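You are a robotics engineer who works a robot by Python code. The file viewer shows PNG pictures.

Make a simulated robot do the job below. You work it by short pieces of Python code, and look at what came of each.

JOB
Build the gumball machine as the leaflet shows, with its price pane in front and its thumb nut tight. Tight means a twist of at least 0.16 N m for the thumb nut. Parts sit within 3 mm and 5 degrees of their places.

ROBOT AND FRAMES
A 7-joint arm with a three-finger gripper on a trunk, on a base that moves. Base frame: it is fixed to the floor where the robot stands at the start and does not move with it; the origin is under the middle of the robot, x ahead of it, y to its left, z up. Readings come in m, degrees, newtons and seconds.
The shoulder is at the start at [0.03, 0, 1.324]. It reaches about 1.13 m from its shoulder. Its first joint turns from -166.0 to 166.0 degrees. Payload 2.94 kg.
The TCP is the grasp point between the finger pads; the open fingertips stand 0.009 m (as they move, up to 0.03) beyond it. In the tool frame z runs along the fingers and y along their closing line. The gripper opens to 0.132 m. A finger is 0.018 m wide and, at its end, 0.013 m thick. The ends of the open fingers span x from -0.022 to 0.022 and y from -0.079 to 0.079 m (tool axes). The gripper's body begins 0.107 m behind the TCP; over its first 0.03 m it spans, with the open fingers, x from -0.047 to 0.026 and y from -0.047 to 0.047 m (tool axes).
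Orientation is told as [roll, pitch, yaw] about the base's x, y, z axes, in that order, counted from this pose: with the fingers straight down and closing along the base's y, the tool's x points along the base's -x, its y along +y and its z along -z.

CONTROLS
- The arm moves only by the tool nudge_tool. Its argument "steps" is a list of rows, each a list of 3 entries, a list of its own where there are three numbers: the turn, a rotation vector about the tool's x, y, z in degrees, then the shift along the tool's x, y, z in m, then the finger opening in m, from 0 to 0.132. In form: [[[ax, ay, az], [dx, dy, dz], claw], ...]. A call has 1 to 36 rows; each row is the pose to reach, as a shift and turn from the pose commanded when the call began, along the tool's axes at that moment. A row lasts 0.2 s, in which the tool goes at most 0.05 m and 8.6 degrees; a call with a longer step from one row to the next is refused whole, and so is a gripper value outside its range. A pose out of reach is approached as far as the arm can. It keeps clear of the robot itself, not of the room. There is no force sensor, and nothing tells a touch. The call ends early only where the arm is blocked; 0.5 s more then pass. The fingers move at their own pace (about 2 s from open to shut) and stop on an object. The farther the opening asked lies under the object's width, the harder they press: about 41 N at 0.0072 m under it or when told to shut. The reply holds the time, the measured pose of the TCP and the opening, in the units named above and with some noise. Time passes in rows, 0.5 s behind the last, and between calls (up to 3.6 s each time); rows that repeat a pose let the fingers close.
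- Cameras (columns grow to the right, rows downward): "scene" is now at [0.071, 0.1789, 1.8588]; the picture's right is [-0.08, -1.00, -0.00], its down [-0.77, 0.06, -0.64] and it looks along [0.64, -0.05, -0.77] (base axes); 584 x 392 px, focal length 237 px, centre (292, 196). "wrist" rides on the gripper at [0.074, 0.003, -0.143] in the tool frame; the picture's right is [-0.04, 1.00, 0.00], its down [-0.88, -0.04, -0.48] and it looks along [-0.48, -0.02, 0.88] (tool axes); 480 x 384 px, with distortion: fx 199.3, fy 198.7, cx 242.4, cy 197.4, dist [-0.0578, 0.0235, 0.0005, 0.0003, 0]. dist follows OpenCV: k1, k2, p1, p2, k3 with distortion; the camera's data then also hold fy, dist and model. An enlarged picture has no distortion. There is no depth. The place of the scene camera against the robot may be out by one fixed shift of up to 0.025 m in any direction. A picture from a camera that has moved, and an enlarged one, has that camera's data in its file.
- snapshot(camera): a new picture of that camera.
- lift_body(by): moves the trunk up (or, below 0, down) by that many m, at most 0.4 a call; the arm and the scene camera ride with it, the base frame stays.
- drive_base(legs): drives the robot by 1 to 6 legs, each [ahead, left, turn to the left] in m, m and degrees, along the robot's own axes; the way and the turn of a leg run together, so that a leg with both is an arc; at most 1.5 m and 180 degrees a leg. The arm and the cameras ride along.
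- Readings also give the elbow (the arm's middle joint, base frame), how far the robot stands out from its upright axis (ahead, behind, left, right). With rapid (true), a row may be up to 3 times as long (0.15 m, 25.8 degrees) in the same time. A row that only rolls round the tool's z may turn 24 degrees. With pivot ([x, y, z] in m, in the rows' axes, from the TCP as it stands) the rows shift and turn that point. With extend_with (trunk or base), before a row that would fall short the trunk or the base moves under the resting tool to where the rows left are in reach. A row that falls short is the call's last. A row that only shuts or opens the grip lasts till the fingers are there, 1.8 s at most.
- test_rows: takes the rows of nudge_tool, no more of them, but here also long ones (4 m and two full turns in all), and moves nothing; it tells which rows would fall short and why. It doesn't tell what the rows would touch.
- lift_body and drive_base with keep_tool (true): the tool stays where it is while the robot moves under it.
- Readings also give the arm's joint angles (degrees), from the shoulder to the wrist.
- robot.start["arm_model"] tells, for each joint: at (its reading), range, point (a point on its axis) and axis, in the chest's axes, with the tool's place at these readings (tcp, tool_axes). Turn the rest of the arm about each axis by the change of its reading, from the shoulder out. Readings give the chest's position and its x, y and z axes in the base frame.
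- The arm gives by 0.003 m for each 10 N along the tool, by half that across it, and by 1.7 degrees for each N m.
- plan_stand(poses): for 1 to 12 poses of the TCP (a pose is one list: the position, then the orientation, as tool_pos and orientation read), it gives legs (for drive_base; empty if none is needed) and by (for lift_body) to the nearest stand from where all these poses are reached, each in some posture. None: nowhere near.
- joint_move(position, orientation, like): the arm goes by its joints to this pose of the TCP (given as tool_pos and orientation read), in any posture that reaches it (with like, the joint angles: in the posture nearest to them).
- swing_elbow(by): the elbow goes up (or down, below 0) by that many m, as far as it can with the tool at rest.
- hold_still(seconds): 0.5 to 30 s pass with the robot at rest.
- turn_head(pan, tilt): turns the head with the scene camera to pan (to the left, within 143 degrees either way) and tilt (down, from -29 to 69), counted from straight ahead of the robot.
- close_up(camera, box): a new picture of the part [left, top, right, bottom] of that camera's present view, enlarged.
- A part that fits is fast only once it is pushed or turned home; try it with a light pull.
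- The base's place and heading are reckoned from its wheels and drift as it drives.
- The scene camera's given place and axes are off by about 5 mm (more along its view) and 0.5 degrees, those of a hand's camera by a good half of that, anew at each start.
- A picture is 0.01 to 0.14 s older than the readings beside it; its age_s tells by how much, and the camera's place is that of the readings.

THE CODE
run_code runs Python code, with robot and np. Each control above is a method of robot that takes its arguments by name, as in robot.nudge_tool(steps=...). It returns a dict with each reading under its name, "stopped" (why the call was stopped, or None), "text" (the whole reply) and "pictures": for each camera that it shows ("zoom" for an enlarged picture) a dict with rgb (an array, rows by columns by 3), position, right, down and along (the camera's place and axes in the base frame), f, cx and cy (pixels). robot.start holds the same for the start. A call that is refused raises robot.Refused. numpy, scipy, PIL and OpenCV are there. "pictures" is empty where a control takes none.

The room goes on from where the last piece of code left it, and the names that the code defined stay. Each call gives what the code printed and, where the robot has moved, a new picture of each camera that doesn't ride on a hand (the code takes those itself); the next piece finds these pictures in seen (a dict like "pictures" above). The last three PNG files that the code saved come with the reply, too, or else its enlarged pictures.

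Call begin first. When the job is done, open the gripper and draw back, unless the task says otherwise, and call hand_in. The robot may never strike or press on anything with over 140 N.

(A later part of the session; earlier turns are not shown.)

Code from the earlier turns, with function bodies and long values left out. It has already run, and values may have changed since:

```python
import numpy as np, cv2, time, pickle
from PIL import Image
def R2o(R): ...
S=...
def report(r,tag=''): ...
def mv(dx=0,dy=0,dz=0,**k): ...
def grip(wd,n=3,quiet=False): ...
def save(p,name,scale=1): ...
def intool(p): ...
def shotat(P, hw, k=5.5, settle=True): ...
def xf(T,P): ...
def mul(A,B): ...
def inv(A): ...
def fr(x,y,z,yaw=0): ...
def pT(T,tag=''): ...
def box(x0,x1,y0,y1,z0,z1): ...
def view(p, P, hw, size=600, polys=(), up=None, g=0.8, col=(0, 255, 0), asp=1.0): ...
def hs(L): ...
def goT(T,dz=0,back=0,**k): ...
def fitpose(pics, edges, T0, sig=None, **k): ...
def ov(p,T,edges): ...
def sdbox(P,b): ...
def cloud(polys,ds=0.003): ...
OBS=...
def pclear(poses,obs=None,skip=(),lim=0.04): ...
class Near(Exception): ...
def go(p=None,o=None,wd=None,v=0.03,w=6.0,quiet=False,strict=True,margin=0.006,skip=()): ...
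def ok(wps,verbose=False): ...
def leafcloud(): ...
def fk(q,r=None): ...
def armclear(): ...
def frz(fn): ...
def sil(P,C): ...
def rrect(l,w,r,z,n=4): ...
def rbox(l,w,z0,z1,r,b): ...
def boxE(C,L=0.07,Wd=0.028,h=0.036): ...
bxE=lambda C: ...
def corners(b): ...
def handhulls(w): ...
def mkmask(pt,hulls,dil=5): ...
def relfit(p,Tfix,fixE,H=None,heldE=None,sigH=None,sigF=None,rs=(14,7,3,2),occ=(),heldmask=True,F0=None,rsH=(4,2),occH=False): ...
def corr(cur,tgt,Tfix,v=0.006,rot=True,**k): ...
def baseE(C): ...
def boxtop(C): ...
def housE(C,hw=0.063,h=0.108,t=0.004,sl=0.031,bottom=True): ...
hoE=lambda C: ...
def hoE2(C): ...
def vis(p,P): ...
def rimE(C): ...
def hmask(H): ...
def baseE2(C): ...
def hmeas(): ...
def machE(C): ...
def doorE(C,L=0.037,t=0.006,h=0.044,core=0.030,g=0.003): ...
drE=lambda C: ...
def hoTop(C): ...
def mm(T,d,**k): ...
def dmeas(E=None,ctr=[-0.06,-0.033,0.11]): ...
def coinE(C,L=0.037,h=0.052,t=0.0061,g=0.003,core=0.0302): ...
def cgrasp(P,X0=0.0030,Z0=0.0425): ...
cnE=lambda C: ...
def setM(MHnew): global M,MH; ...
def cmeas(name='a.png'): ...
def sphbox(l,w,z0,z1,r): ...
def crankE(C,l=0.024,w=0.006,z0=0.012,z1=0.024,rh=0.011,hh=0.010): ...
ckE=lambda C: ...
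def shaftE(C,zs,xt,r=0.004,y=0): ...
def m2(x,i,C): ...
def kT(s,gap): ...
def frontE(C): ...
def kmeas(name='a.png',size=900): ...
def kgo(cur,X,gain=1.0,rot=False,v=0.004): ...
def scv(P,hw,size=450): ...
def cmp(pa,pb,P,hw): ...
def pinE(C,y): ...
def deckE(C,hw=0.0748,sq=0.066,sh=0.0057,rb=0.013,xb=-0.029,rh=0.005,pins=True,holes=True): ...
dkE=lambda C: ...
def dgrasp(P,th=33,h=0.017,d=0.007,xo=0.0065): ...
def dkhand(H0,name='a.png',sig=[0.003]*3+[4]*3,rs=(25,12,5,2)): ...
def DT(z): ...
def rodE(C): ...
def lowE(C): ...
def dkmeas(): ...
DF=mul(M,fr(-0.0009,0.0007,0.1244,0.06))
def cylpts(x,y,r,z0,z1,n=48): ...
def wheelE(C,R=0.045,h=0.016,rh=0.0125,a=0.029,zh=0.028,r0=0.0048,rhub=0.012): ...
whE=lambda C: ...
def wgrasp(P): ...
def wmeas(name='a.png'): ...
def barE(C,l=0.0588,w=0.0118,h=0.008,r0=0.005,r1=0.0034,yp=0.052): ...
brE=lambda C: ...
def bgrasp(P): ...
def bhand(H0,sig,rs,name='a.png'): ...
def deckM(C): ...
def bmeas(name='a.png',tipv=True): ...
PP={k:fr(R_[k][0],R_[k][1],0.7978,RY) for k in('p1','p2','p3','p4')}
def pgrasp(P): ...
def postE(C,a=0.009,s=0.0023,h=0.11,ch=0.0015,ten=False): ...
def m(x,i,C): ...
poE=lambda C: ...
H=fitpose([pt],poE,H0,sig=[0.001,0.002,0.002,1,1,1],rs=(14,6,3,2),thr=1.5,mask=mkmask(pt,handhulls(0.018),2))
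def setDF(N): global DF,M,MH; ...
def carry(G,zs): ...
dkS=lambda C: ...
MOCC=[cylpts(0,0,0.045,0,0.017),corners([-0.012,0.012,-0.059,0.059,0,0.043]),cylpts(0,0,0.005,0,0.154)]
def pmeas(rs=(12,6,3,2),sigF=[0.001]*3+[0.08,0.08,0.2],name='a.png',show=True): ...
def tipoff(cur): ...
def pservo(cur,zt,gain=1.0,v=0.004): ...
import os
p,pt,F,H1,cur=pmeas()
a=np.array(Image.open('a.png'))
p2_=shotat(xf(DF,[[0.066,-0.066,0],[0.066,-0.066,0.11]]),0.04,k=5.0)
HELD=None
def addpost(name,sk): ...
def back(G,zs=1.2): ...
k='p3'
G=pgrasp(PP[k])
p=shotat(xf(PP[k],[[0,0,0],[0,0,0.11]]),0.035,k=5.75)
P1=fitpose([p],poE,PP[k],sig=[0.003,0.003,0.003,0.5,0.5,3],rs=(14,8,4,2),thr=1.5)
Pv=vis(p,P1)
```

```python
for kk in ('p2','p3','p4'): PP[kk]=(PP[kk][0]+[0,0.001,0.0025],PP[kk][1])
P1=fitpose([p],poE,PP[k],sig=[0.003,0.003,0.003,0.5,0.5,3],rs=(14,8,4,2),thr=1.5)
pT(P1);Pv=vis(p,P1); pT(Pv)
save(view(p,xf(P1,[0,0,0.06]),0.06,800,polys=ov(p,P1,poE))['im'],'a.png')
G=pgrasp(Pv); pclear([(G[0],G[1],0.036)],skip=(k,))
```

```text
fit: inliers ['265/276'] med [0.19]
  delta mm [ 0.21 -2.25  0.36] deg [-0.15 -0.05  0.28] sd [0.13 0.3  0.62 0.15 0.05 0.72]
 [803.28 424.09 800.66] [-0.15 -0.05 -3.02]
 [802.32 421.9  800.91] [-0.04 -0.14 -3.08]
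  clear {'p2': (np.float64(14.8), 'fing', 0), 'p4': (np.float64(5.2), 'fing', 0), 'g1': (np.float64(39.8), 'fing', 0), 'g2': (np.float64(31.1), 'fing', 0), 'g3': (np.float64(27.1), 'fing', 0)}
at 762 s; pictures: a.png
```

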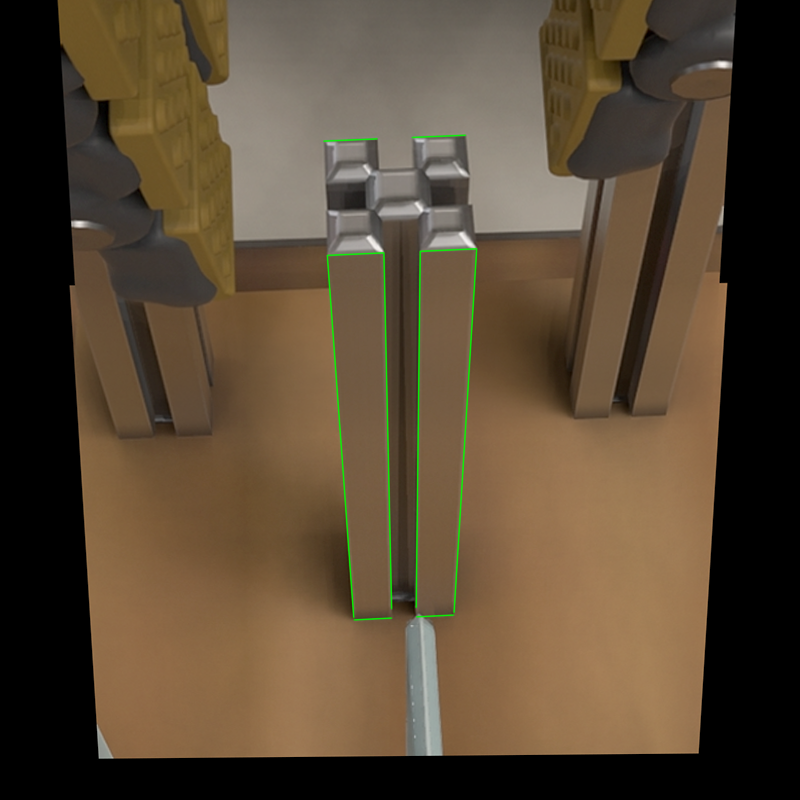

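```python
del OBS[k]
goT(G,v=0.008,margin=0.003)
grip(0.008,4)
H=mul(inv(G),Pv)
HELD=None
mv(dz=0.02,v=0.005,margin=0.002)
mv(dz=0.04,v=0.015,margin=0.002)
def phand(H0,name='a.png'):
    p=shotat(xf(mul((S.p,S.R),H0),[[0,0,-0.012],[0,0,0.11]]),0.03,k=5.75); pt=intool(p)
    H1=fitpose([pt],poE,H0,sig=[0.002]*3+[2,2,2],rs=(14,8,4,2),thr=1.5,mask=mkmask(pt,handhulls(0.018),2))
    save(view(pt,xf(H1,[0,0,0.06]),0.06,800,polys=ov(pt,H1,poE))['im'],name); return H1
H=phand(H); pT(mul((S.p,S.R),H),'post in world')
HELD=(H,[-.009,.009,-.009,.009,-.013,.11])
```

```text
pos [0.8034, 0.4296, 0.9085] ori [0.3, -20.2, -93.4] w 0.0364 err [1.  2.1 0.3] [-0.2 -0.1 -0.2] 
 pos [0.8035, 0.4295, 0.908] ori [0.2, -20.3, -93.3] w 0.018 err [ 1.1  2.  -0.2] [-0.3 -0.  -0.2] 
 pos [0.8027, 0.4317, 0.9276] ori [0.2, -20.3, -93.3] w 0.018 err [ 0.3  4.2 -0.6] [-0.3 -0.  -0.2] 
 pos [0.8031, 0.4313, 0.9676] ori [0.2, -20.2, -93.5] w 0.018 err [ 0.7  3.8 -0.6] [-0.2 -0.  -0.4] 
  fit: inliers ['292/358'] med [0.18]
  delta mm [-0.74  1.1  -0.47] deg [0.1  0.64 0.44] sd [0.12 0.27 0.47 0.17 0.05 0.74]
post in world [801.64 423.04 860.43] [ 0.06  0.5  -2.64]
at 770 s; pictures: scene, a.png
```

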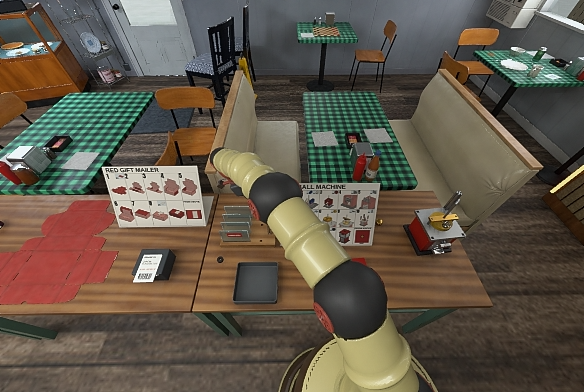

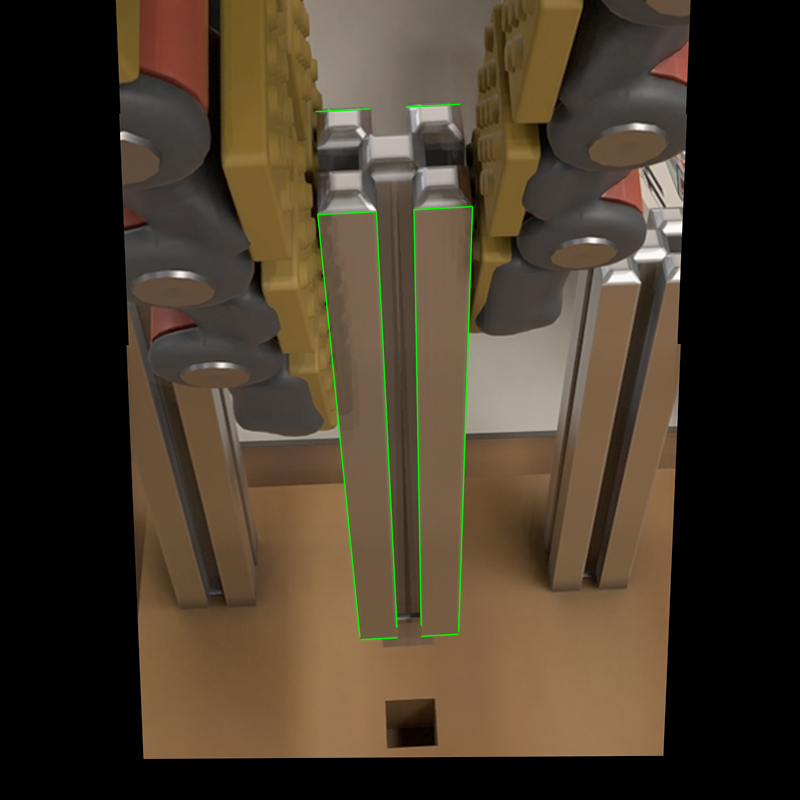

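```python
SK=(-0.066,-0.066)
G=mul(mul(DF,fr(*SK,0.05)),inv(H))
mv(dz=0.1); carry(G,1.23); goT(G)
armclear()
p,pt,F,H1,cur=pmeas()
```

```text
pos [0.8031, 0.4309, 1.0691] ori [0.1, -20.3, -93.4] w 0.018 err [0.7 3.4 0.9] [-0.3  0.1 -0.3] 
 pos [0.6189, -0.4022, 1.0806] ori [0.8, -20.3, -88.3] w 0.018 err [-0.   3.   2.5] [-0.2 -0.1 -0.1] 
  arm clear {} joints [43.5, 21.2, 32.4, 69.9, -20.3, 43.0, 58.6] chest z 1.2201
  fit: inliers ['267/358'] med [0.19]
  delta mm [ 0.2   0.05 -0.24] deg [ 0.16 -0.11 -0.05] sd [0.08 0.26 0.47 0.16 0.05 0.37]
  fit: inliers ['367/992'] med [0.28]
  delta mm [ 0.29  0.36 -0.15] deg [ 0.03 -0.02  0.11] sd [0.04 0.1  0.14 0.08 0.08 0.05]
post on deck [-65.59 -63.99  52.27] [-0.04 -0.15 -0.32]
   tenon tip off mm [ 0.44  2.   41.27]
at 783 s; pictures: scene, a.png
```

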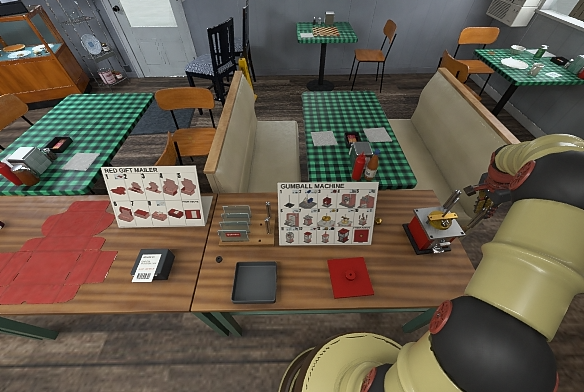

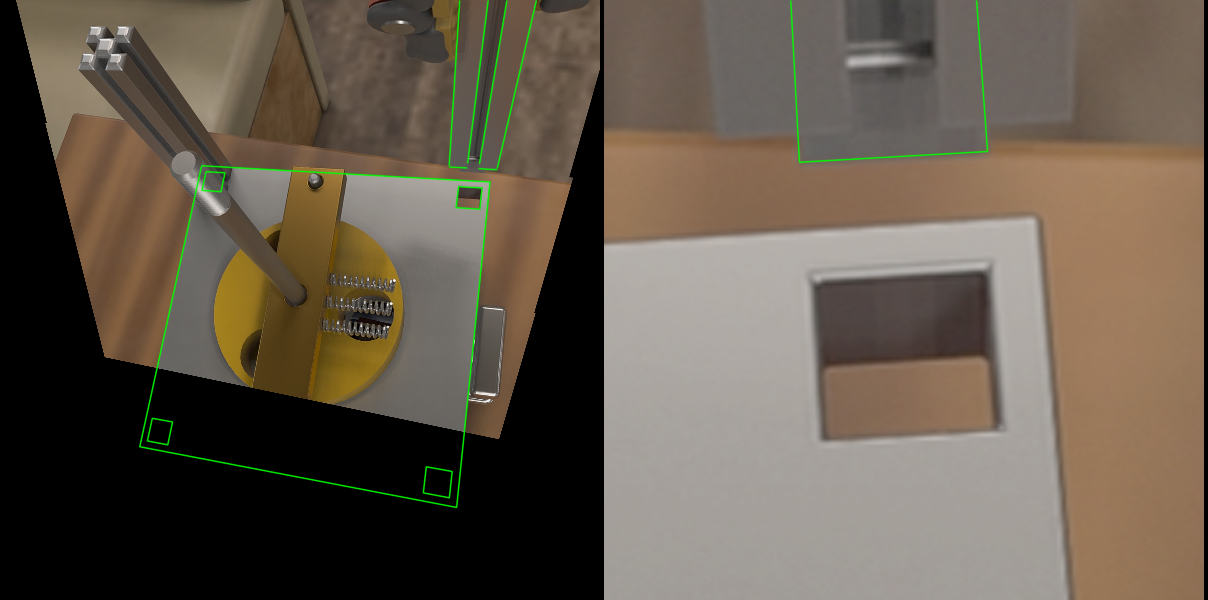

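```python
for zt in (10,4,2.5):
    pservo(cur,zt,v=0.008 if zt==10 else 0.003); p,pt,F,H1,cur=pmeas()
```

```text
fit: inliers ['280/358'] med [0.19]
  delta mm [ 0.21 -0.05 -0.31] deg [ 0.13 -0.12 -0.09] sd [0.07 0.25 0.45 0.16 0.05 0.36]
  fit: inliers ['344/1108'] med [0.23]
  delta mm [-0.12 -0.34 -0.19] deg [ 0.04 -0.02  0.09] sd [0.04 0.11 0.12 0.07 0.07 0.06]
post on deck [-66.02 -64.45  21.11] [-0.07 -0.14 -0.38]
   tenon tip off mm [ 0.    1.54 10.11]
  fit: inliers ['277/358'] med [0.18]
  delta mm [ 0.25 -0.03 -0.34] deg [ 0.16 -0.13 -0.04] sd [0.07 0.26 0.45 0.16 0.05 0.37]
  fit: inliers ['339/1157'] med [0.22]
  delta mm [ 0.62  0.12 -0.67] deg [ 0.04 -0.02  0.09] sd [0.04 0.11 0.11 0.07 0.07 0.06]
post on deck [-66.24 -66.73  14.46] [-0.03 -0.14 -0.35]
   tenon tip off mm [-0.21 -0.73  3.46]
  fit: inliers ['276/358'] med [0.19]
  delta mm [ 0.27  0.03 -0.24] deg [ 0.14 -0.14 -0.03] sd [0.07 0.26 0.48 0.16 0.05 0.37]
  fit: inliers ['345/1153'] med [0.26]
  delta mm [0.76 0.13 0.47] deg [ 0.03 -0.04  0.15] sd [0.04 0.11 0.11 0.07 0.08 0.06]
post on deck [-65.7  -65.97  14.15] [-0.15 -0.25 -0.31]
   tenon tip off mm [0.34 0.01 3.15]
at 788 s; pictures: scene, a.png
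```

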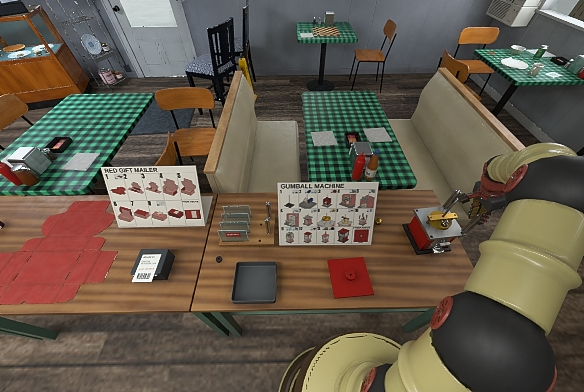

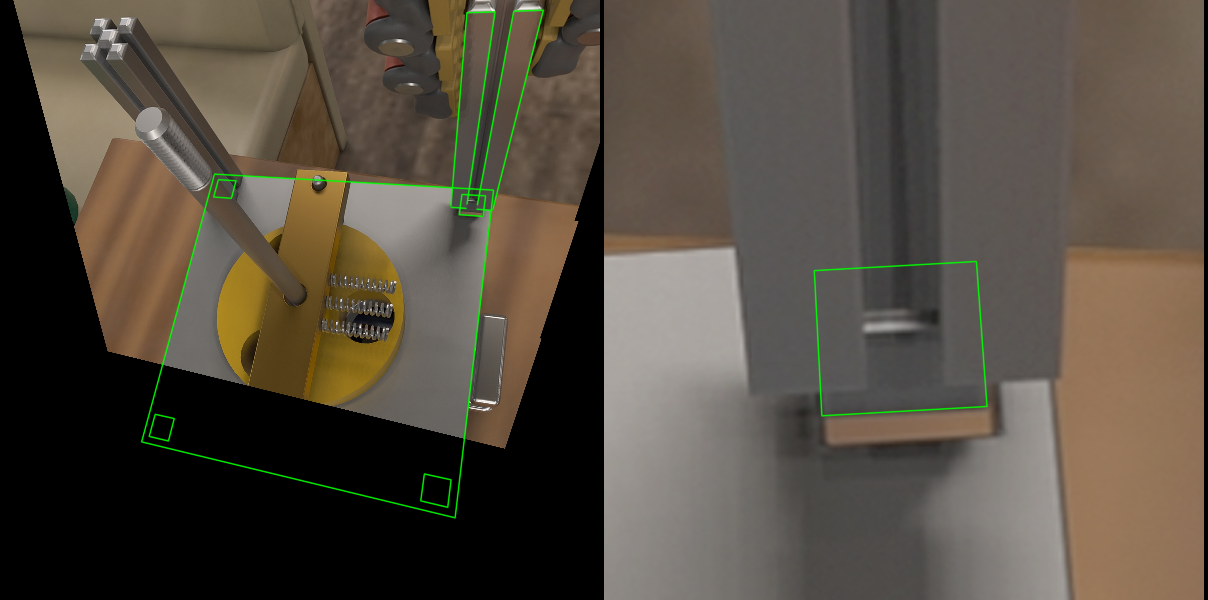

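```python
pservo(cur,-3,gain=0.6,v=0.002); p,pt,F,H1,cur=pmeas()
o=tipoff(cur)
if abs(o[2]+3)<1.2 and np.linalg.norm(H1[0]-H[0])<0.0012:
    pservo(cur,-11,gain=0.5,v=0.003); p,pt,F,H1,cur=pmeas()
report(S.r)
```

```text
fit: inliers ['284/358'] med [0.19]
  delta mm [ 0.29  0.07 -0.09] deg [ 0.1  -0.16 -0.03] sd [0.07 0.25 0.47 0.16 0.05 0.36]
  fit: inliers ['344/1184'] med [0.24]
  delta mm [-0.01 -0.46 -0.1 ] deg [ 0.03 -0.02  0.18] sd [0.04 0.11 0.11 0.07 0.07 0.06]
post on deck [-66.29 -66.17   7.88] [-0.21 -0.34 -0.31]
   tenon tip off mm [-0.22 -0.21 -3.12]
  fit: inliers ['284/358'] med [0.18]
  delta mm [ 0.32  0.05 -0.23] deg [ 0.17 -0.19 -0.05] sd [0.07 0.25 0.45 0.16 0.05 0.36]
  fit: inliers ['330/1224'] med [0.23]
  delta mm [0.17 0.15 0.66] deg [ 0.05 -0.03  0.17] sd [0.04 0.11 0.11 0.07 0.07 0.06]
post on deck [-65.82 -66.27   0.23] [-0.   -0.25 -0.35]
   tenon tip off mm [  0.23  -0.27 -10.77]
 pos [0.6185, -0.4051, 1.0288] ori [0.8, -20.2, -88.3] w 0.018 err [-0.2  2.8  3.1] [-0.1 -0.1 -0.1]
at 791 s; pictures: scene, a.png
```

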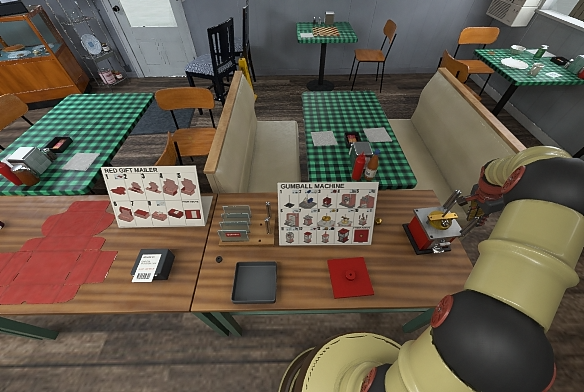

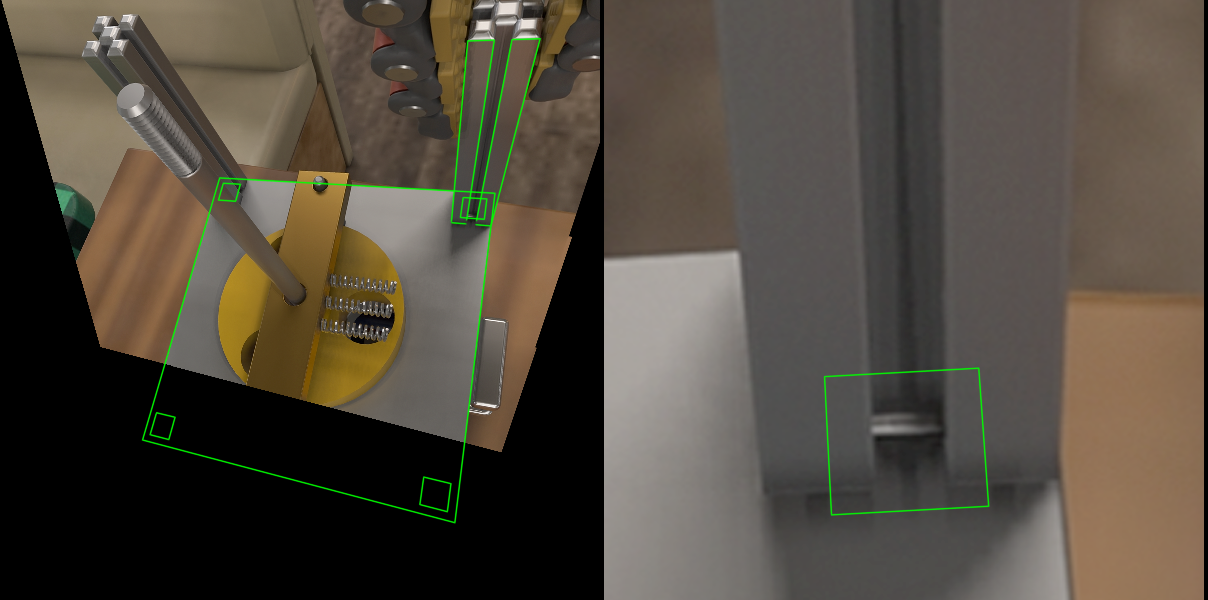

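```python
mm(DF,[0,0,-2.5],v=0.002); p,pt,F,H1,cur=pmeas()
mm(DF,[0,0,1.5],v=0.002)
grip(0.034,5); HELD=None; addpost('m_p2',SK)
a=np.array(Image.open('a.png'))
mv(dz=0.05,v=0.012,margin=0.002)
mv(dz=0.1,v=0.03)
def plook(k):
    G=pgrasp(PP[k]); back(G,1.2); grip(0.036); goT(G,dz=0.045); armclear()
    p=shotat(xf(PP[k],[[0,0,0],[0,0,0.11]]),0.035,k=5.75)
    P1=fitpose([p],poE,PP[k],sig=[0.003,0.003,0.003,0.5,0.5,3],rs=(20,12,8,4,2),thr=1.5)
    Pv=vis(p,P1); pT(P1); pT(Pv)
    G=pgrasp(Pv); pclear([(G[0],G[1],0.036)],skip=(k,))
    return p,P1,Pv,G,view(p,xf(P1,[0,0,0.06]),0.07,600,polys=ov(p,P1,poE))['im']
k='p2'
p,P1,Pv,G,im=plook(k)
save(hs([a,im]),'a.png')
```

```text
pos [0.6187, -0.405, 1.0288] ori [0.6, -20.3, -88.4] w 0.018 err [-0.   2.9  5.6] [-0.2  0.1 -0.3] 
  fit: inliers ['263/358'] med [0.2]
  delta mm [ 0.24 -0.04 -0.05] deg [ 0.09 -0.14 -0.  ] sd [0.07 0.28 0.47 0.19 0.05 0.37]
  fit: inliers ['316/1228'] med [0.2]
  delta mm [0.11 0.02 0.22] deg [ 0.05 -0.01  0.13] sd [0.03 0.11 0.11 0.07 0.07 0.06]
post on deck [-65.85 -66.46   0.26] [-0.01 -0.02 -0.29]
   tenon tip off mm [  0.15  -0.46 -10.74]
 pos [0.6188, -0.4051, 1.0288] ori [0.6, -20.2, -88.2] w 0.018 err [0.1 2.8 4.1] [-0.1  0.1 -0.1] 
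 pos [0.6191, -0.4061, 1.029] ori [0.7, -20.2, -88.2] w 0.0338 err [0.4 1.8 4.3] [-0.1 -0.  -0.1] 
 pos [0.6187, -0.4056, 1.0767] ori [0.7, -20.2, -88.2] w 0.0338 err [-0.   2.3  2. ] [-0.1 -0.  -0.1] 
 pos [0.6173, -0.4045, 1.1777] ori [0.7, -20.2, -88.3] w 0.0338 err [-1.4  3.4  3. ] [-0.1 -0.  -0.2] 
 pos [0.7581, 0.3993, 1.2009] ori [-0.2, -20.4, -93.1] w 0.0358 err [0.8 5.1 0.9] [-0.4  0.2  0.1] 
 pos [0.7582, 0.397, 0.9528] ori [-0.1, -20.2, -93.4] w 0.036 err [0.9 2.8 0.2] [-0.2  0.1 -0.1] 
  arm clear {} joints [-28.3, 39.0, 31.3, 57.6, -19.0, 64.0, 132.5] chest z 1.2208
  fit: inliers ['251/272'] med [0.16]
  delta mm [ 0.76 -1.15  0.24] deg [-0.02 -0.06  0.64] sd [0.14 0.31 0.65 0.16 0.05 0.81]
 [757.72 387.49 800.54] [-0.02 -0.06 -2.66]
 [756.67 385.55 800.08] [ 0.22 -0.   -2.65]
  clear {'leaf': (np.float64(27.2), 'fing', 0)}
at 810 s; pictures: scene, a.png
```

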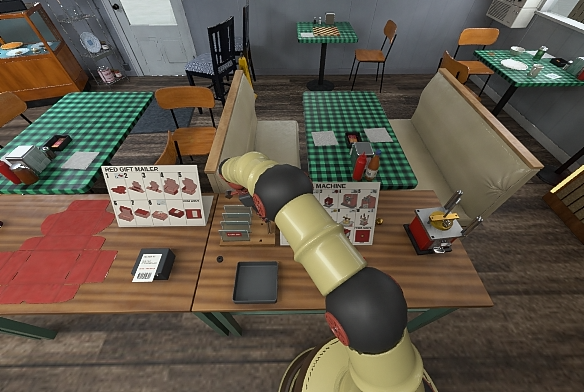

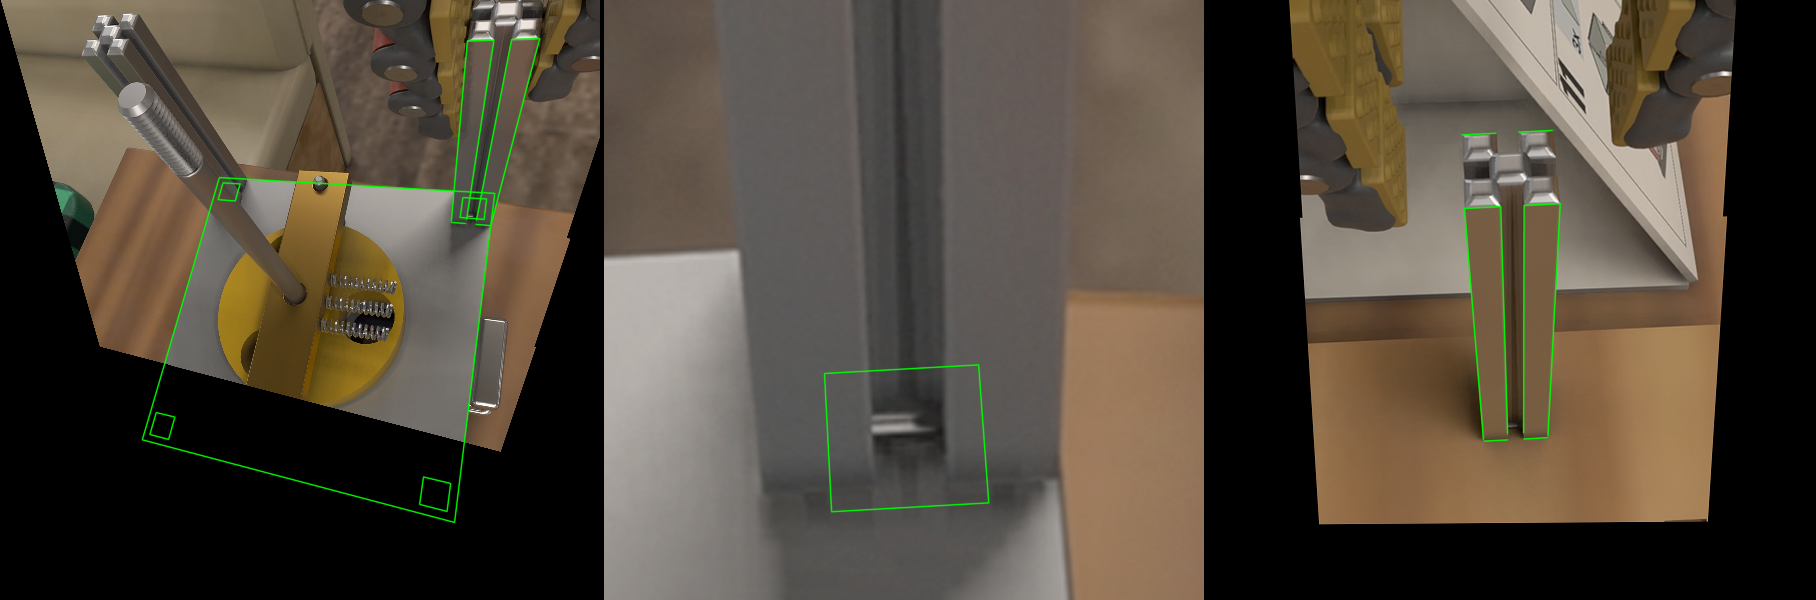

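```python
def ppick(k,G,Pv):
    global H,HELD
    del OBS[k]
    goT(G,v=0.008,margin=0.003,quiet=True); grip(0.008,4)
    H=mul(inv(G),Pv); HELD=None
    mv(dz=0.02,v=0.005,margin=0.002,quiet=True); mv(dz=0.04,v=0.015,margin=0.002)
    H=phand(H,'b.png'); pT(mul((S.p,S.R),H),'post in world')
    HELD=(H,[-.009,.009,-.009,.009,-.013,.11])
ppick(k,G,Pv)
assert 0.0165<S.r['width']<0.0195
for sk in ((0.066,-0.066),(-0.066,-0.066)): MOCC.append(corners([sk[0]-.009,sk[0]+.009,sk[1]-.009,sk[1]+.009,0,0.11]))
SK=(0.066,0.066)
G=mul(mul(DF,fr(*SK,0.05)),inv(H))
mv(dz=0.1); carry(G,1.23); goT(G)
armclear()
p,pt,F,H1,cur=pmeas()
```

```text
pos [0.7588, 0.3935, 0.9086] ori [0.0, -19.9, -92.6] w 0.018 err [1.9 2.8 1.2] [-0.1  0.   0. ] 
 pos [0.7578, 0.3926, 0.9679] ori [0.0, -19.9, -92.6] w 0.018 err [0.9 1.9 0.5] [-0.1  0.   0. ] 
  fit: inliers ['294/358'] med [0.18]
  delta mm [-1.47 -1.24  0.26] deg [-0.05  1.14 -0.01] sd [0.12 0.26 0.45 0.17 0.05 0.74]
post in world [755.14 384.38 860.34] [ 0.17  1.14 -2.66]
 pos [0.7568, 0.3933, 1.0664] ori [0.0, -19.9, -92.7] w 0.018 err [-0.1  2.6 -1. ] [-0.1  0.  -0.1] 
 pos [0.7452, -0.261, 1.0782] ori [1.1, -19.9, -87.7] w 0.018 err [0.5 4.5 0.9] [0.  0.1 0.1] 
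  arm clear {} joints [27.6, 25.3, 29.9, 66.8, -22.4, 49.0, 74.2] chest z 1.2215
  fit: inliers ['278/358'] med [0.19]
  delta mm [0.33 0.02 0.01] deg [-0.01 -0.22  0.03] sd [0.08 0.24 0.42 0.16 0.05 0.36]
  fit: inliers ['286/521'] med [0.14]
  delta mm [-0.41  0.14 -0.31] deg [0.   0.   0.17] sd [0.12 0.11 0.25 0.07 0.07 0.05]
post on deck [67.79 69.92 50.55] [ 0.1  -0.17 -0.09]
   tenon tip off mm [ 1.82  3.93 39.55]
at 829 s; pictures: scene, b.png, a.png
```

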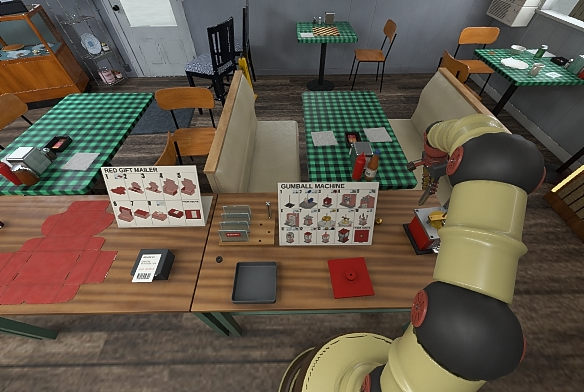

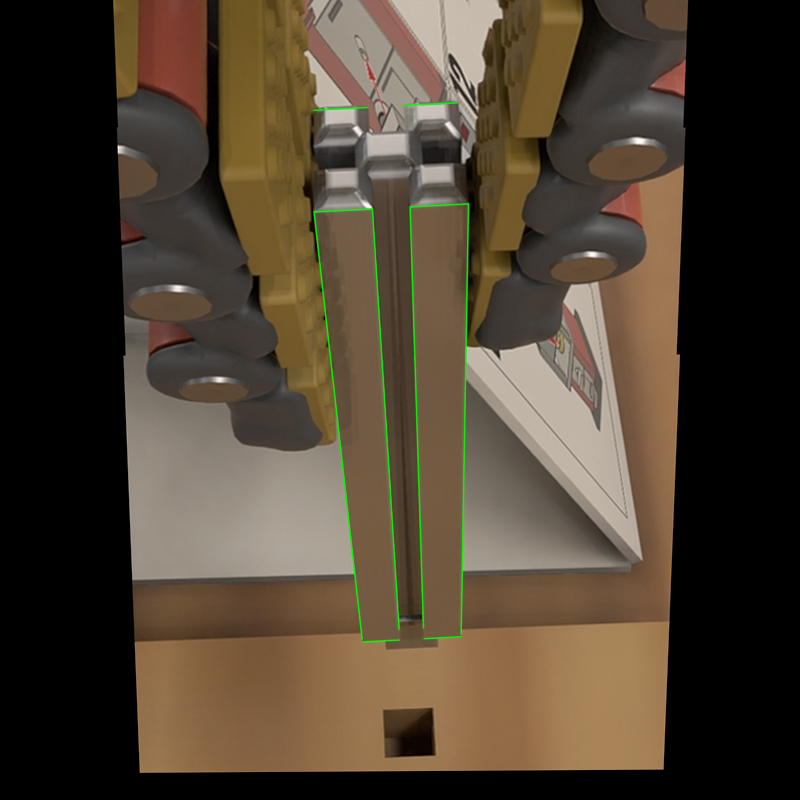

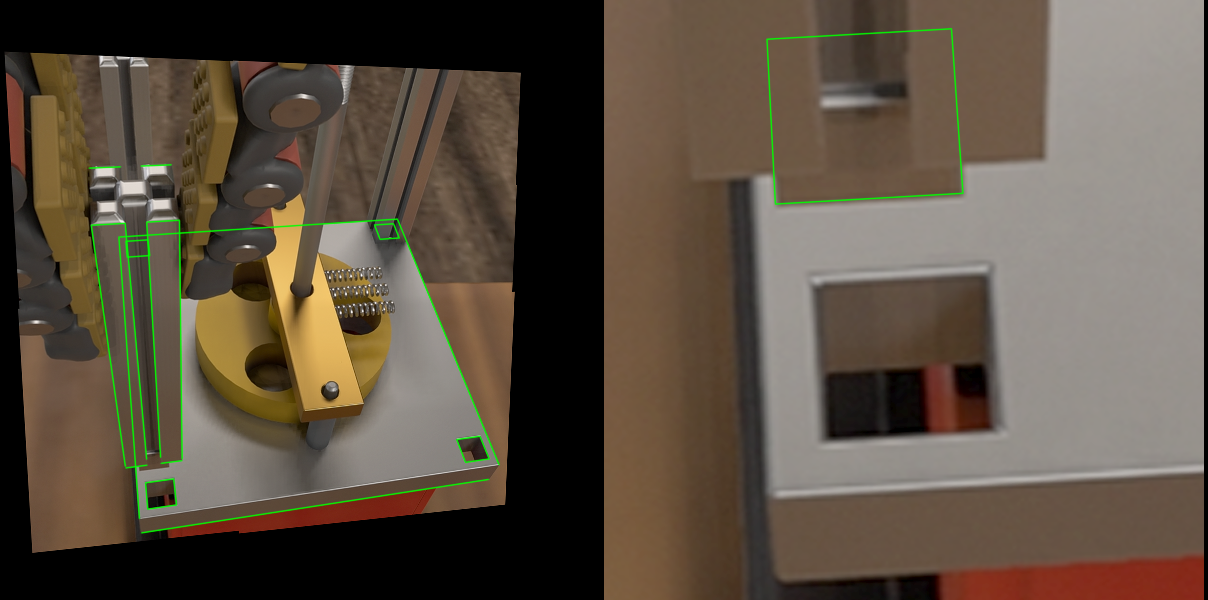

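```python
for zt in (10,4,2.5):
    pservo(cur,zt,v=0.008 if zt==10 else 0.003); p,pt,F,H1,cur=pmeas()
```

```text
fit: inliers ['283/358'] med [0.18]
  delta mm [ 0.27 -0.1  -0.17] deg [ 0.02 -0.2  -0.  ] sd [0.07 0.24 0.41 0.16 0.05 0.36]
  fit: inliers ['288/556'] med [0.2]
  delta mm [-0.04 -0.43  0.04] deg [-0.03  0.03  0.11] sd [0.19 0.16 0.32 0.07 0.07 0.05]
post on deck [64.84 65.42 21.04] [ 0.08 -0.08 -0.14]
   tenon tip off mm [-1.15 -0.56 10.04]
  fit: inliers ['281/358'] med [0.17]
  delta mm [ 0.33 -0.05 -0.11] deg [ 0.04 -0.23 -0.01] sd [0.07 0.24 0.42 0.16 0.05 0.36]
  fit: inliers ['282/562'] med [0.18]
  delta mm [-0.15 -0.03 -0.11] deg [-0.02  0.02  0.18] sd [0.21 0.17 0.34 0.07 0.07 0.05]
post on deck [65.32 65.34 15.53] [ 0.07 -0.16 -0.13]
   tenon tip off mm [-0.65 -0.65  4.53]
  fit: inliers ['280/358'] med [0.18]
  delta mm [ 0.35 -0.04 -0.11] deg [ 0.02 -0.25  0.  ] sd [0.07 0.25 0.42 0.16 0.05 0.36]
  fit: inliers ['284/562'] med [0.18]
  delta mm [ 0.72  0.49 -0.41] deg [-0.03  0.03  0.2 ] sd [0.25 0.21 0.41 0.07 0.07 0.05]
post on deck [66.46 66.41 14.05] [ 0.1  -0.13 -0.14]
   tenon tip off mm [0.49 0.43 3.05]
at 834 s; pictures: scene, a.png
```

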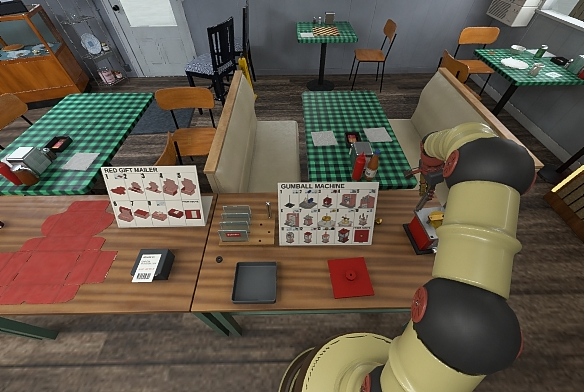

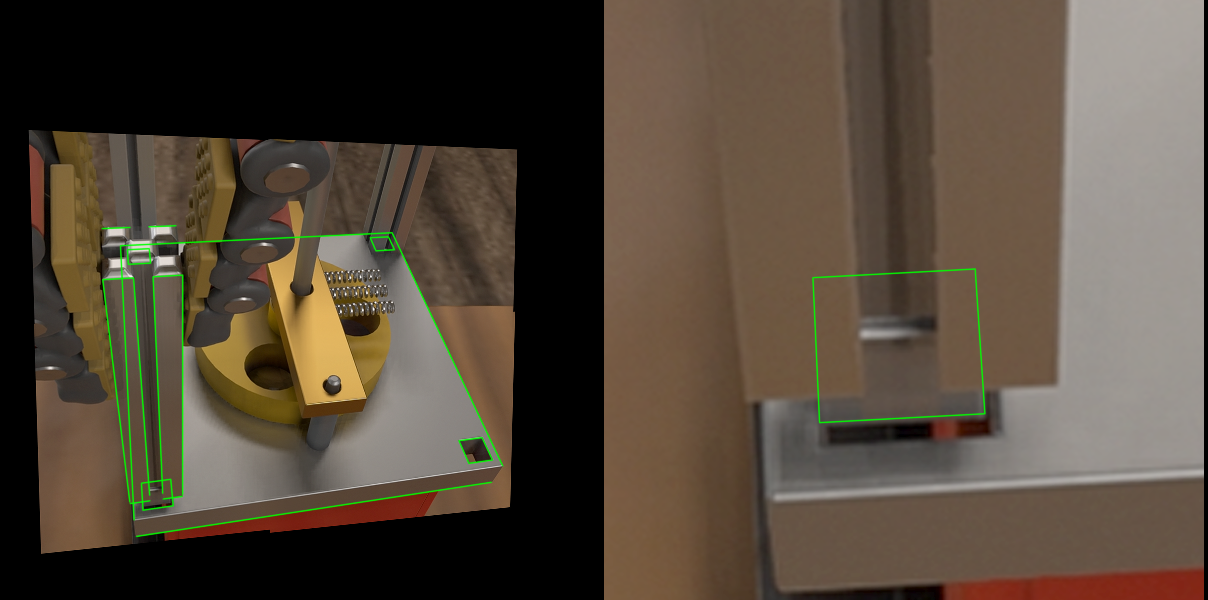

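```python
pservo(cur,-3,gain=0.7,v=0.002); p,pt,F,H1,cur=pmeas()
o=tipoff(cur)
if abs(o[2]+3)<1.2 and np.linalg.norm(H1[0]-H[0])<0.0012:
    pservo(cur,-11,gain=0.5,v=0.003); p,pt,F,H1,cur=pmeas()
report(S.r)
```

```text
fit: inliers ['277/358'] med [0.18]
  delta mm [ 0.29 -0.11 -0.2 ] deg [ 0.02 -0.22 -0.  ] sd [0.07 0.24 0.43 0.16 0.05 0.36]
  fit: inliers ['287/566'] med [0.15]
  delta mm [ 0.19 -0.05 -0.26] deg [-0.01  0.01  0.17] sd [0.25 0.2  0.38 0.07 0.07 0.05]
post on deck [65.91 66.12  7.77] [-0.05 -0.25 -0.11]
   tenon tip off mm [-0.04  0.11 -3.23]
  fit: inliers ['277/358'] med [0.19]
  delta mm [ 0.35 -0.02 -0.21] deg [ 0.09 -0.25  0.  ] sd [0.07 0.24 0.43 0.17 0.05 0.36]
  fit: inliers ['274/572'] med [0.18]
  delta mm [-0.82 -0.25 -0.25] deg [-0.01  0.02  0.14] sd [0.25 0.2  0.37 0.07 0.07 0.06]
post on deck [66.11 66.11 -0.24] [ 0.14 -0.07 -0.17]
   tenon tip off mm [  0.13   0.14 -11.24]
 pos [0.744, -0.2651, 1.0276] ori [1.0, -19.9, -87.8] w 0.018 err [-0.5  3.5  1.7] [ 0.   0.2 -0. ]
at 839 s; pictures: scene, a.png
```

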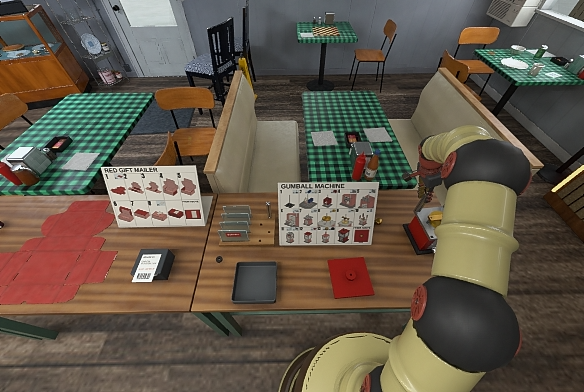

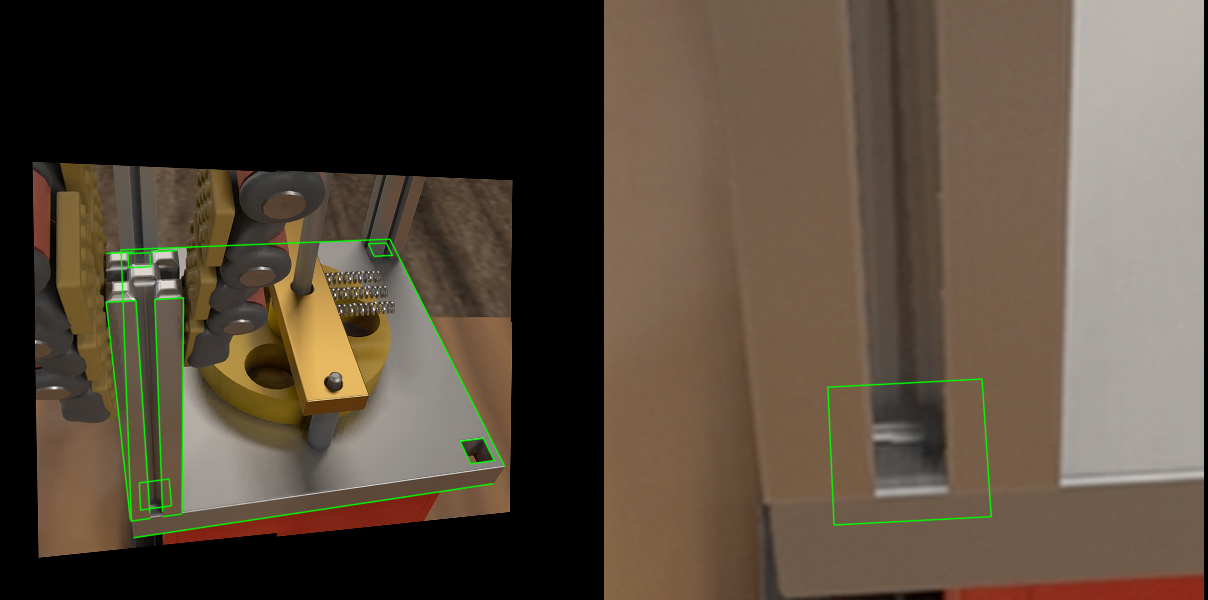

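```python
mm(DF,[0,0,-2.3],v=0.002); p,pt,F,H1,cur=pmeas()
mm(DF,[0,0,1.8],v=0.002)
grip(0.034,5); HELD=None; addpost('m_p3',SK); MOCC.append(corners([SK[0]-.009,SK[0]+.009,SK[1]-.009,SK[1]+.009,0,0.11]))
a=np.array(Image.open('a.png'))
mv(dz=0.05,v=0.012,margin=0.002)
mv(dz=0.1,v=0.03)
k='p4'
p,P1,Pv,G,im=plook(k)
save(hs([a,im]),'a.png')
```

```text
pos [0.7436, -0.2649, 1.0276] ori [1.2, -20.1, -87.8] w 0.018 err [-0.9  3.7  4. ] [-0.2  0.   0.1] 
  fit: inliers ['277/358'] med [0.19]
  delta mm [ 0.36  0.   -0.12] deg [ 0.07 -0.26  0.  ] sd [0.07 0.25 0.43 0.16 0.05 0.36]
  fit: inliers ['272/573'] med [0.17]
  delta mm [ 0.34 -0.14  0.04] deg [-0.02  0.01  0.15] sd [0.25 0.2  0.37 0.07 0.07 0.05]
post on deck [66.08 66.25  0.07] [ 0.04 -0.32 -0.12]
   tenon tip off mm [  0.14   0.25 -10.92]
 pos [0.744, -0.2651, 1.0276] ori [1.0, -19.9, -87.8] w 0.018 err [-0.5  3.5  2.2] [ 0.   0.2 -0. ] 
 pos [0.7436, -0.2649, 1.0271] ori [1.6, -20.0, -87.9] w 0.034 err [-0.9  3.7  1.7] [-0.  -0.4  0.1] 
 pos [0.7444, -0.2654, 1.0773] ori [1.6, -19.9, -87.9] w 0.034 err [-0.1  3.2  1.9] [ 0.1 -0.4  0.1] 
 pos [0.7453, -0.2649, 1.1773] ori [1.5, -19.9, -87.9] w 0.034 err [0.8 3.7 1.9] [ 0.1 -0.3  0.1] 
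 pos [0.8454, 0.3914, 1.2013] ori [-0.2, -19.9, -93.5] w 0.0359 err [-0.1  1.7  1.3] [ 0.1  0.2 -0.3] 
 pos [0.8452, 0.3926, 0.9518] ori [0.0, -20.3, -93.1] w 0.0359 err [-0.3  2.9 -0.8] [-0.3  0.   0.2] 
  arm clear {} joints [-25.0, 54.0, 21.3, 42.3, -18.5, 72.9, 126.0] chest z 1.2161
  fit: inliers ['262/272'] med [0.16]
  delta mm [ 0.05 -1.54  0.29] deg [-0.07 -0.04  0.29] sd [0.13 0.3  0.62 0.14 0.06 0.7 ]
 [845.15 382.65 800.59] [-0.07 -0.04 -3.01]
 [843.89 381.04 800.97] [ 0.14  0.09 -3.16]
  clear {}
at 858 s; pictures: scene, a.png
```

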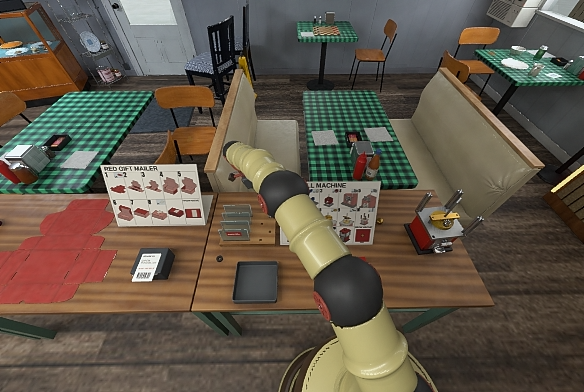

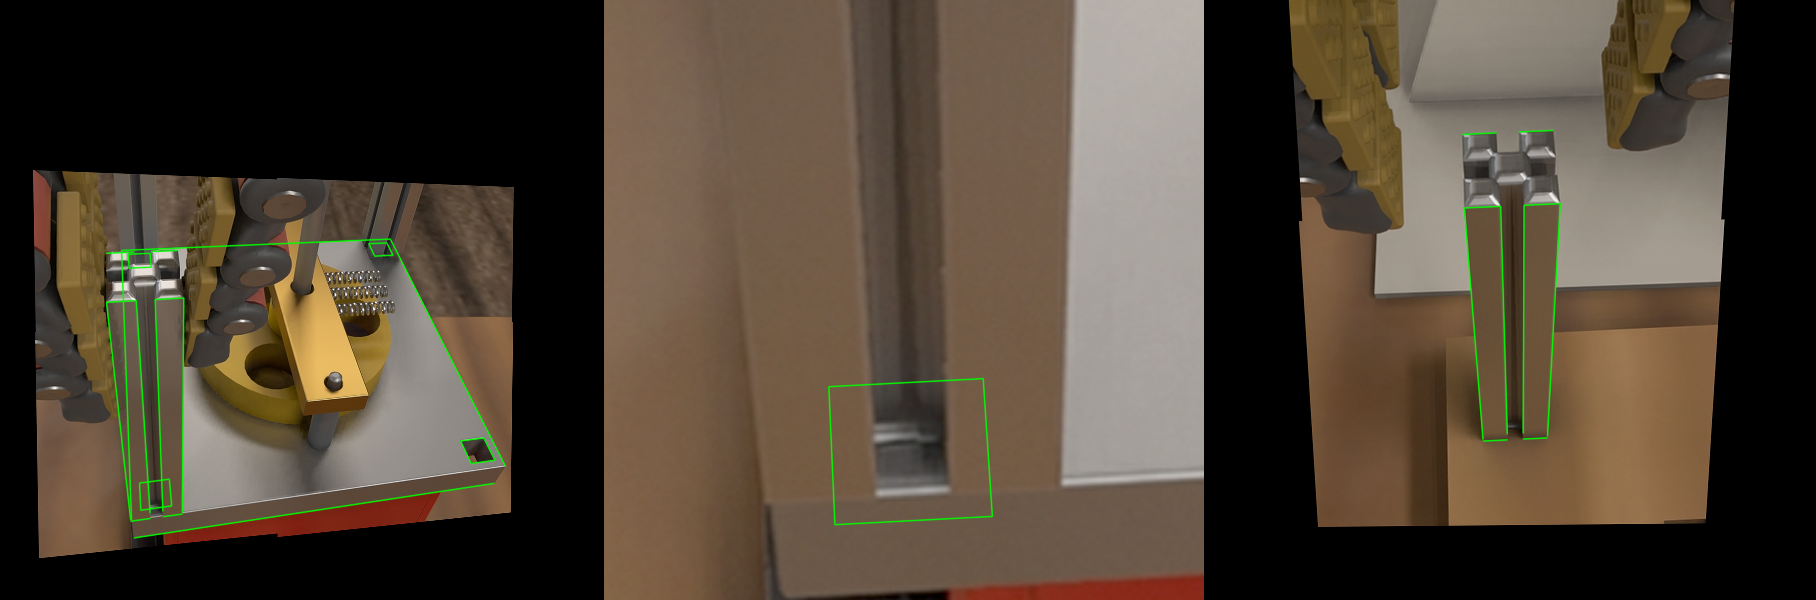

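```python
ppick(k,G,Pv)
assert 0.0165<S.r['width']<0.0195
SK=(-0.066,0.066)
G=mul(mul(DF,fr(*SK,0.05)),inv(H))
mv(dz=0.1); carry(G,1.23); goT(G)
armclear()
p,pt,F,H1,cur=pmeas()
```

```text
pos [0.8452, 0.3879, 0.9083] ori [0.0, -20.0, -93.1] w 0.0178 err [0.8 1.6 0. ] [-0.1 -0.1  0.1] 
 pos [0.8434, 0.3877, 0.9687] ori [0.0, -20.1, -93.2] w 0.0178 err [-1.   1.4  0.4] [-0.2 -0.1 -0. ] 
  fit: inliers ['282/358'] med [0.19]
  delta mm [-0.8  -1.02 -0.58] deg [-0.    0.68  0.4 ] sd [0.13 0.28 0.5  0.18 0.05 0.76]
post in world [843.04 380.06 860.39] [ 0.14  0.77 -2.75]
 pos [0.8447, 0.3898, 1.0676] ori [0.0, -20.0, -93.2] w 0.0178 err [ 0.3  3.5 -0.7] [-0.1 -0.1 -0. ] 
 pos [0.6121, -0.2686, 1.0788] ori [0.8, -20.0, -88.5] w 0.0178 err [-0.9  2.8  0.6] [-0.  -0.1 -0.4] 
  arm clear {} joints [34.2, 9.2, 35.7, 84.9, -25.0, 40.1, 72.7] chest z 1.2159
  fit: inliers ['287/358'] med [0.18]
  delta mm [ 0.19 -0.08 -0.25] deg [ 0.08 -0.11 -0.04] sd [0.07 0.25 0.44 0.16 0.05 0.36]
  fit: inliers ['244/526'] med [0.15]
  delta mm [-0.55  0.38 -0.72] deg [-0.01  0.02  0.1 ] sd [0.11 0.12 0.27 0.07 0.08 0.05]
post on deck [-66.07  68.01  51.14] [-0.01 -0.13 -0.56]
   tenon tip off mm [-0.04  2.01 40.14]
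at 878 s; pictures: scene, b.png, a.png
```

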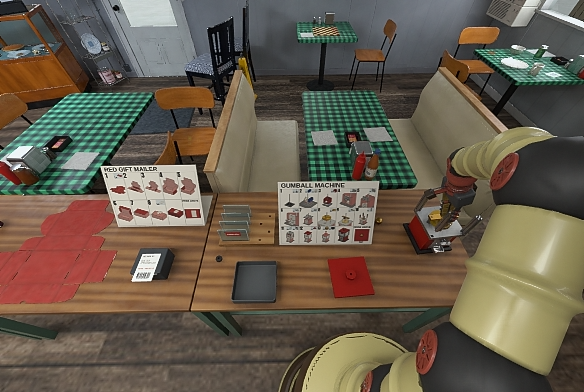

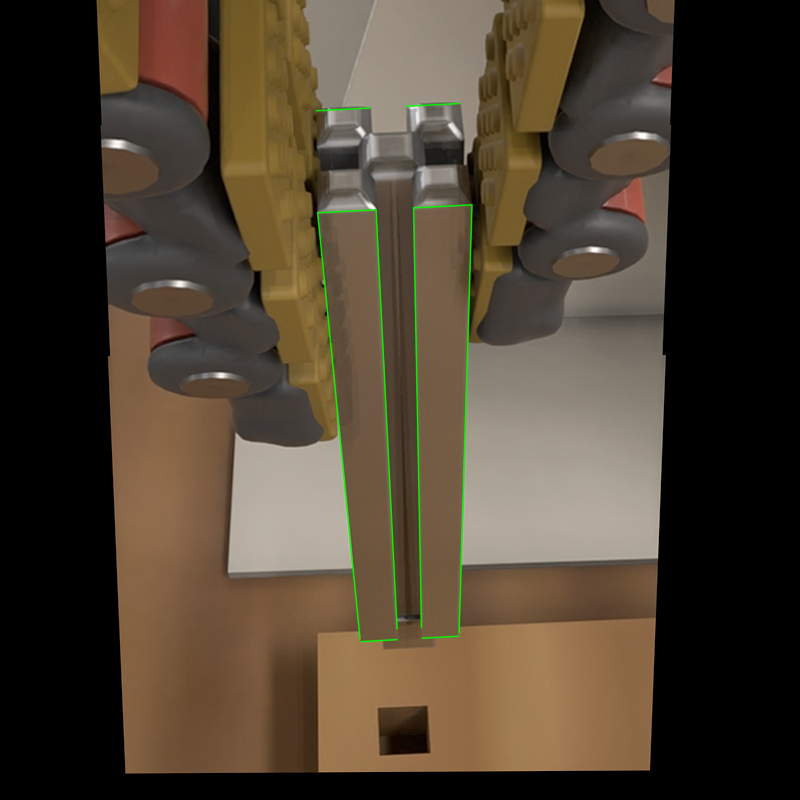

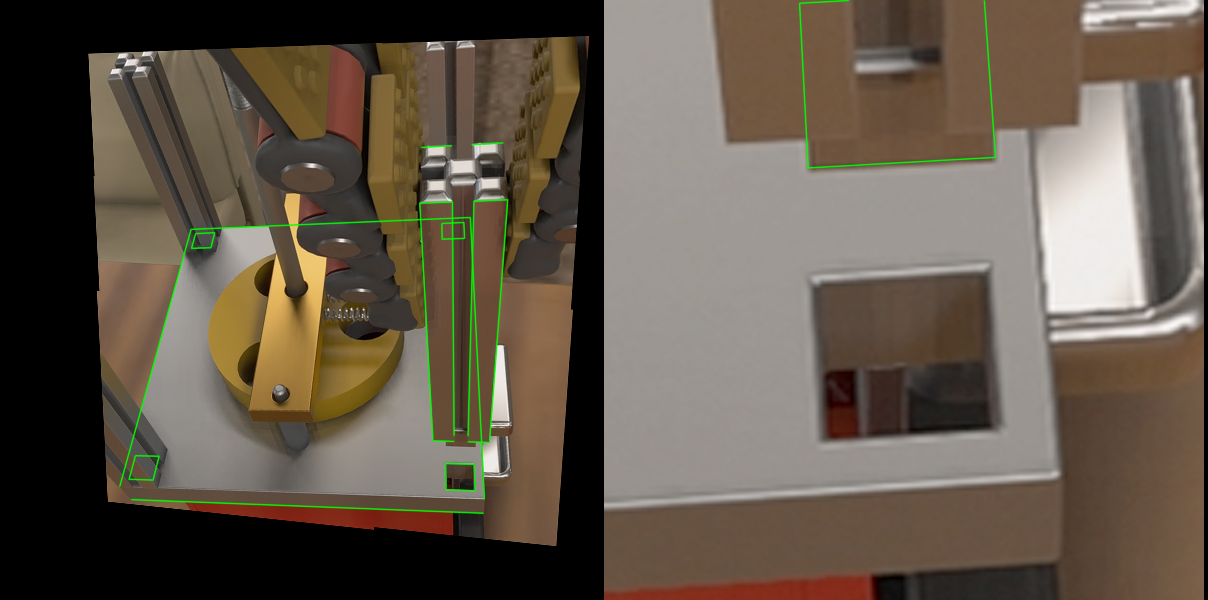

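```python
for zt in (10,4,2.5):
    pservo(cur,zt,gain=0.8,v=0.008 if zt==10 else 0.003); p,pt,F,H1,cur=pmeas()
```

```text
fit: inliers ['288/358'] med [0.19]
  delta mm [ 0.18 -0.14 -0.36] deg [ 0.1  -0.11 -0.02] sd [0.07 0.25 0.43 0.16 0.05 0.36]
  fit: inliers ['214/556'] med [0.14]
  delta mm [-0.25  0.53  0.06] deg [0.   0.01 0.1 ] sd [0.22 0.19 0.38 0.07 0.08 0.06]
post on deck [-65.66  67.51  20.21] [ 0.05 -0.17 -0.5 ]
   tenon tip off mm [0.37 1.52 9.21]
  fit: inliers ['286/358'] med [0.19]
  delta mm [ 0.21 -0.19 -0.45] deg [ 0.13 -0.13 -0.02] sd [0.07 0.25 0.44 0.15 0.05 0.36]
  fit: inliers ['215/562'] med [0.1]
  delta mm [-0.03  0.62 -0.97] deg [0.01 0.01 0.13] sd [0.28 0.23 0.47 0.08 0.08 0.06]
post on deck [-65.24  66.22  14.73] [ 0.01 -0.23 -0.51]
   tenon tip off mm [0.81 0.22 3.73]
  fit: inliers ['291/358'] med [0.18]
  delta mm [ 0.23 -0.04 -0.31] deg [ 0.1  -0.14 -0.03] sd [0.07 0.25 0.42 0.16 0.05 0.36]
  fit: inliers ['215/563'] med [0.14]
  delta mm [ 0.21  0.55 -0.25] deg [-0.01  0.01  0.19] sd [0.27 0.21 0.43 0.08 0.08 0.06]
post on deck [-67.04  66.57  13.98] [-0.01 -0.24 -0.53]
   tenon tip off mm [-0.99  0.57  2.98]
at 882 s; pictures: scene, a.png
```

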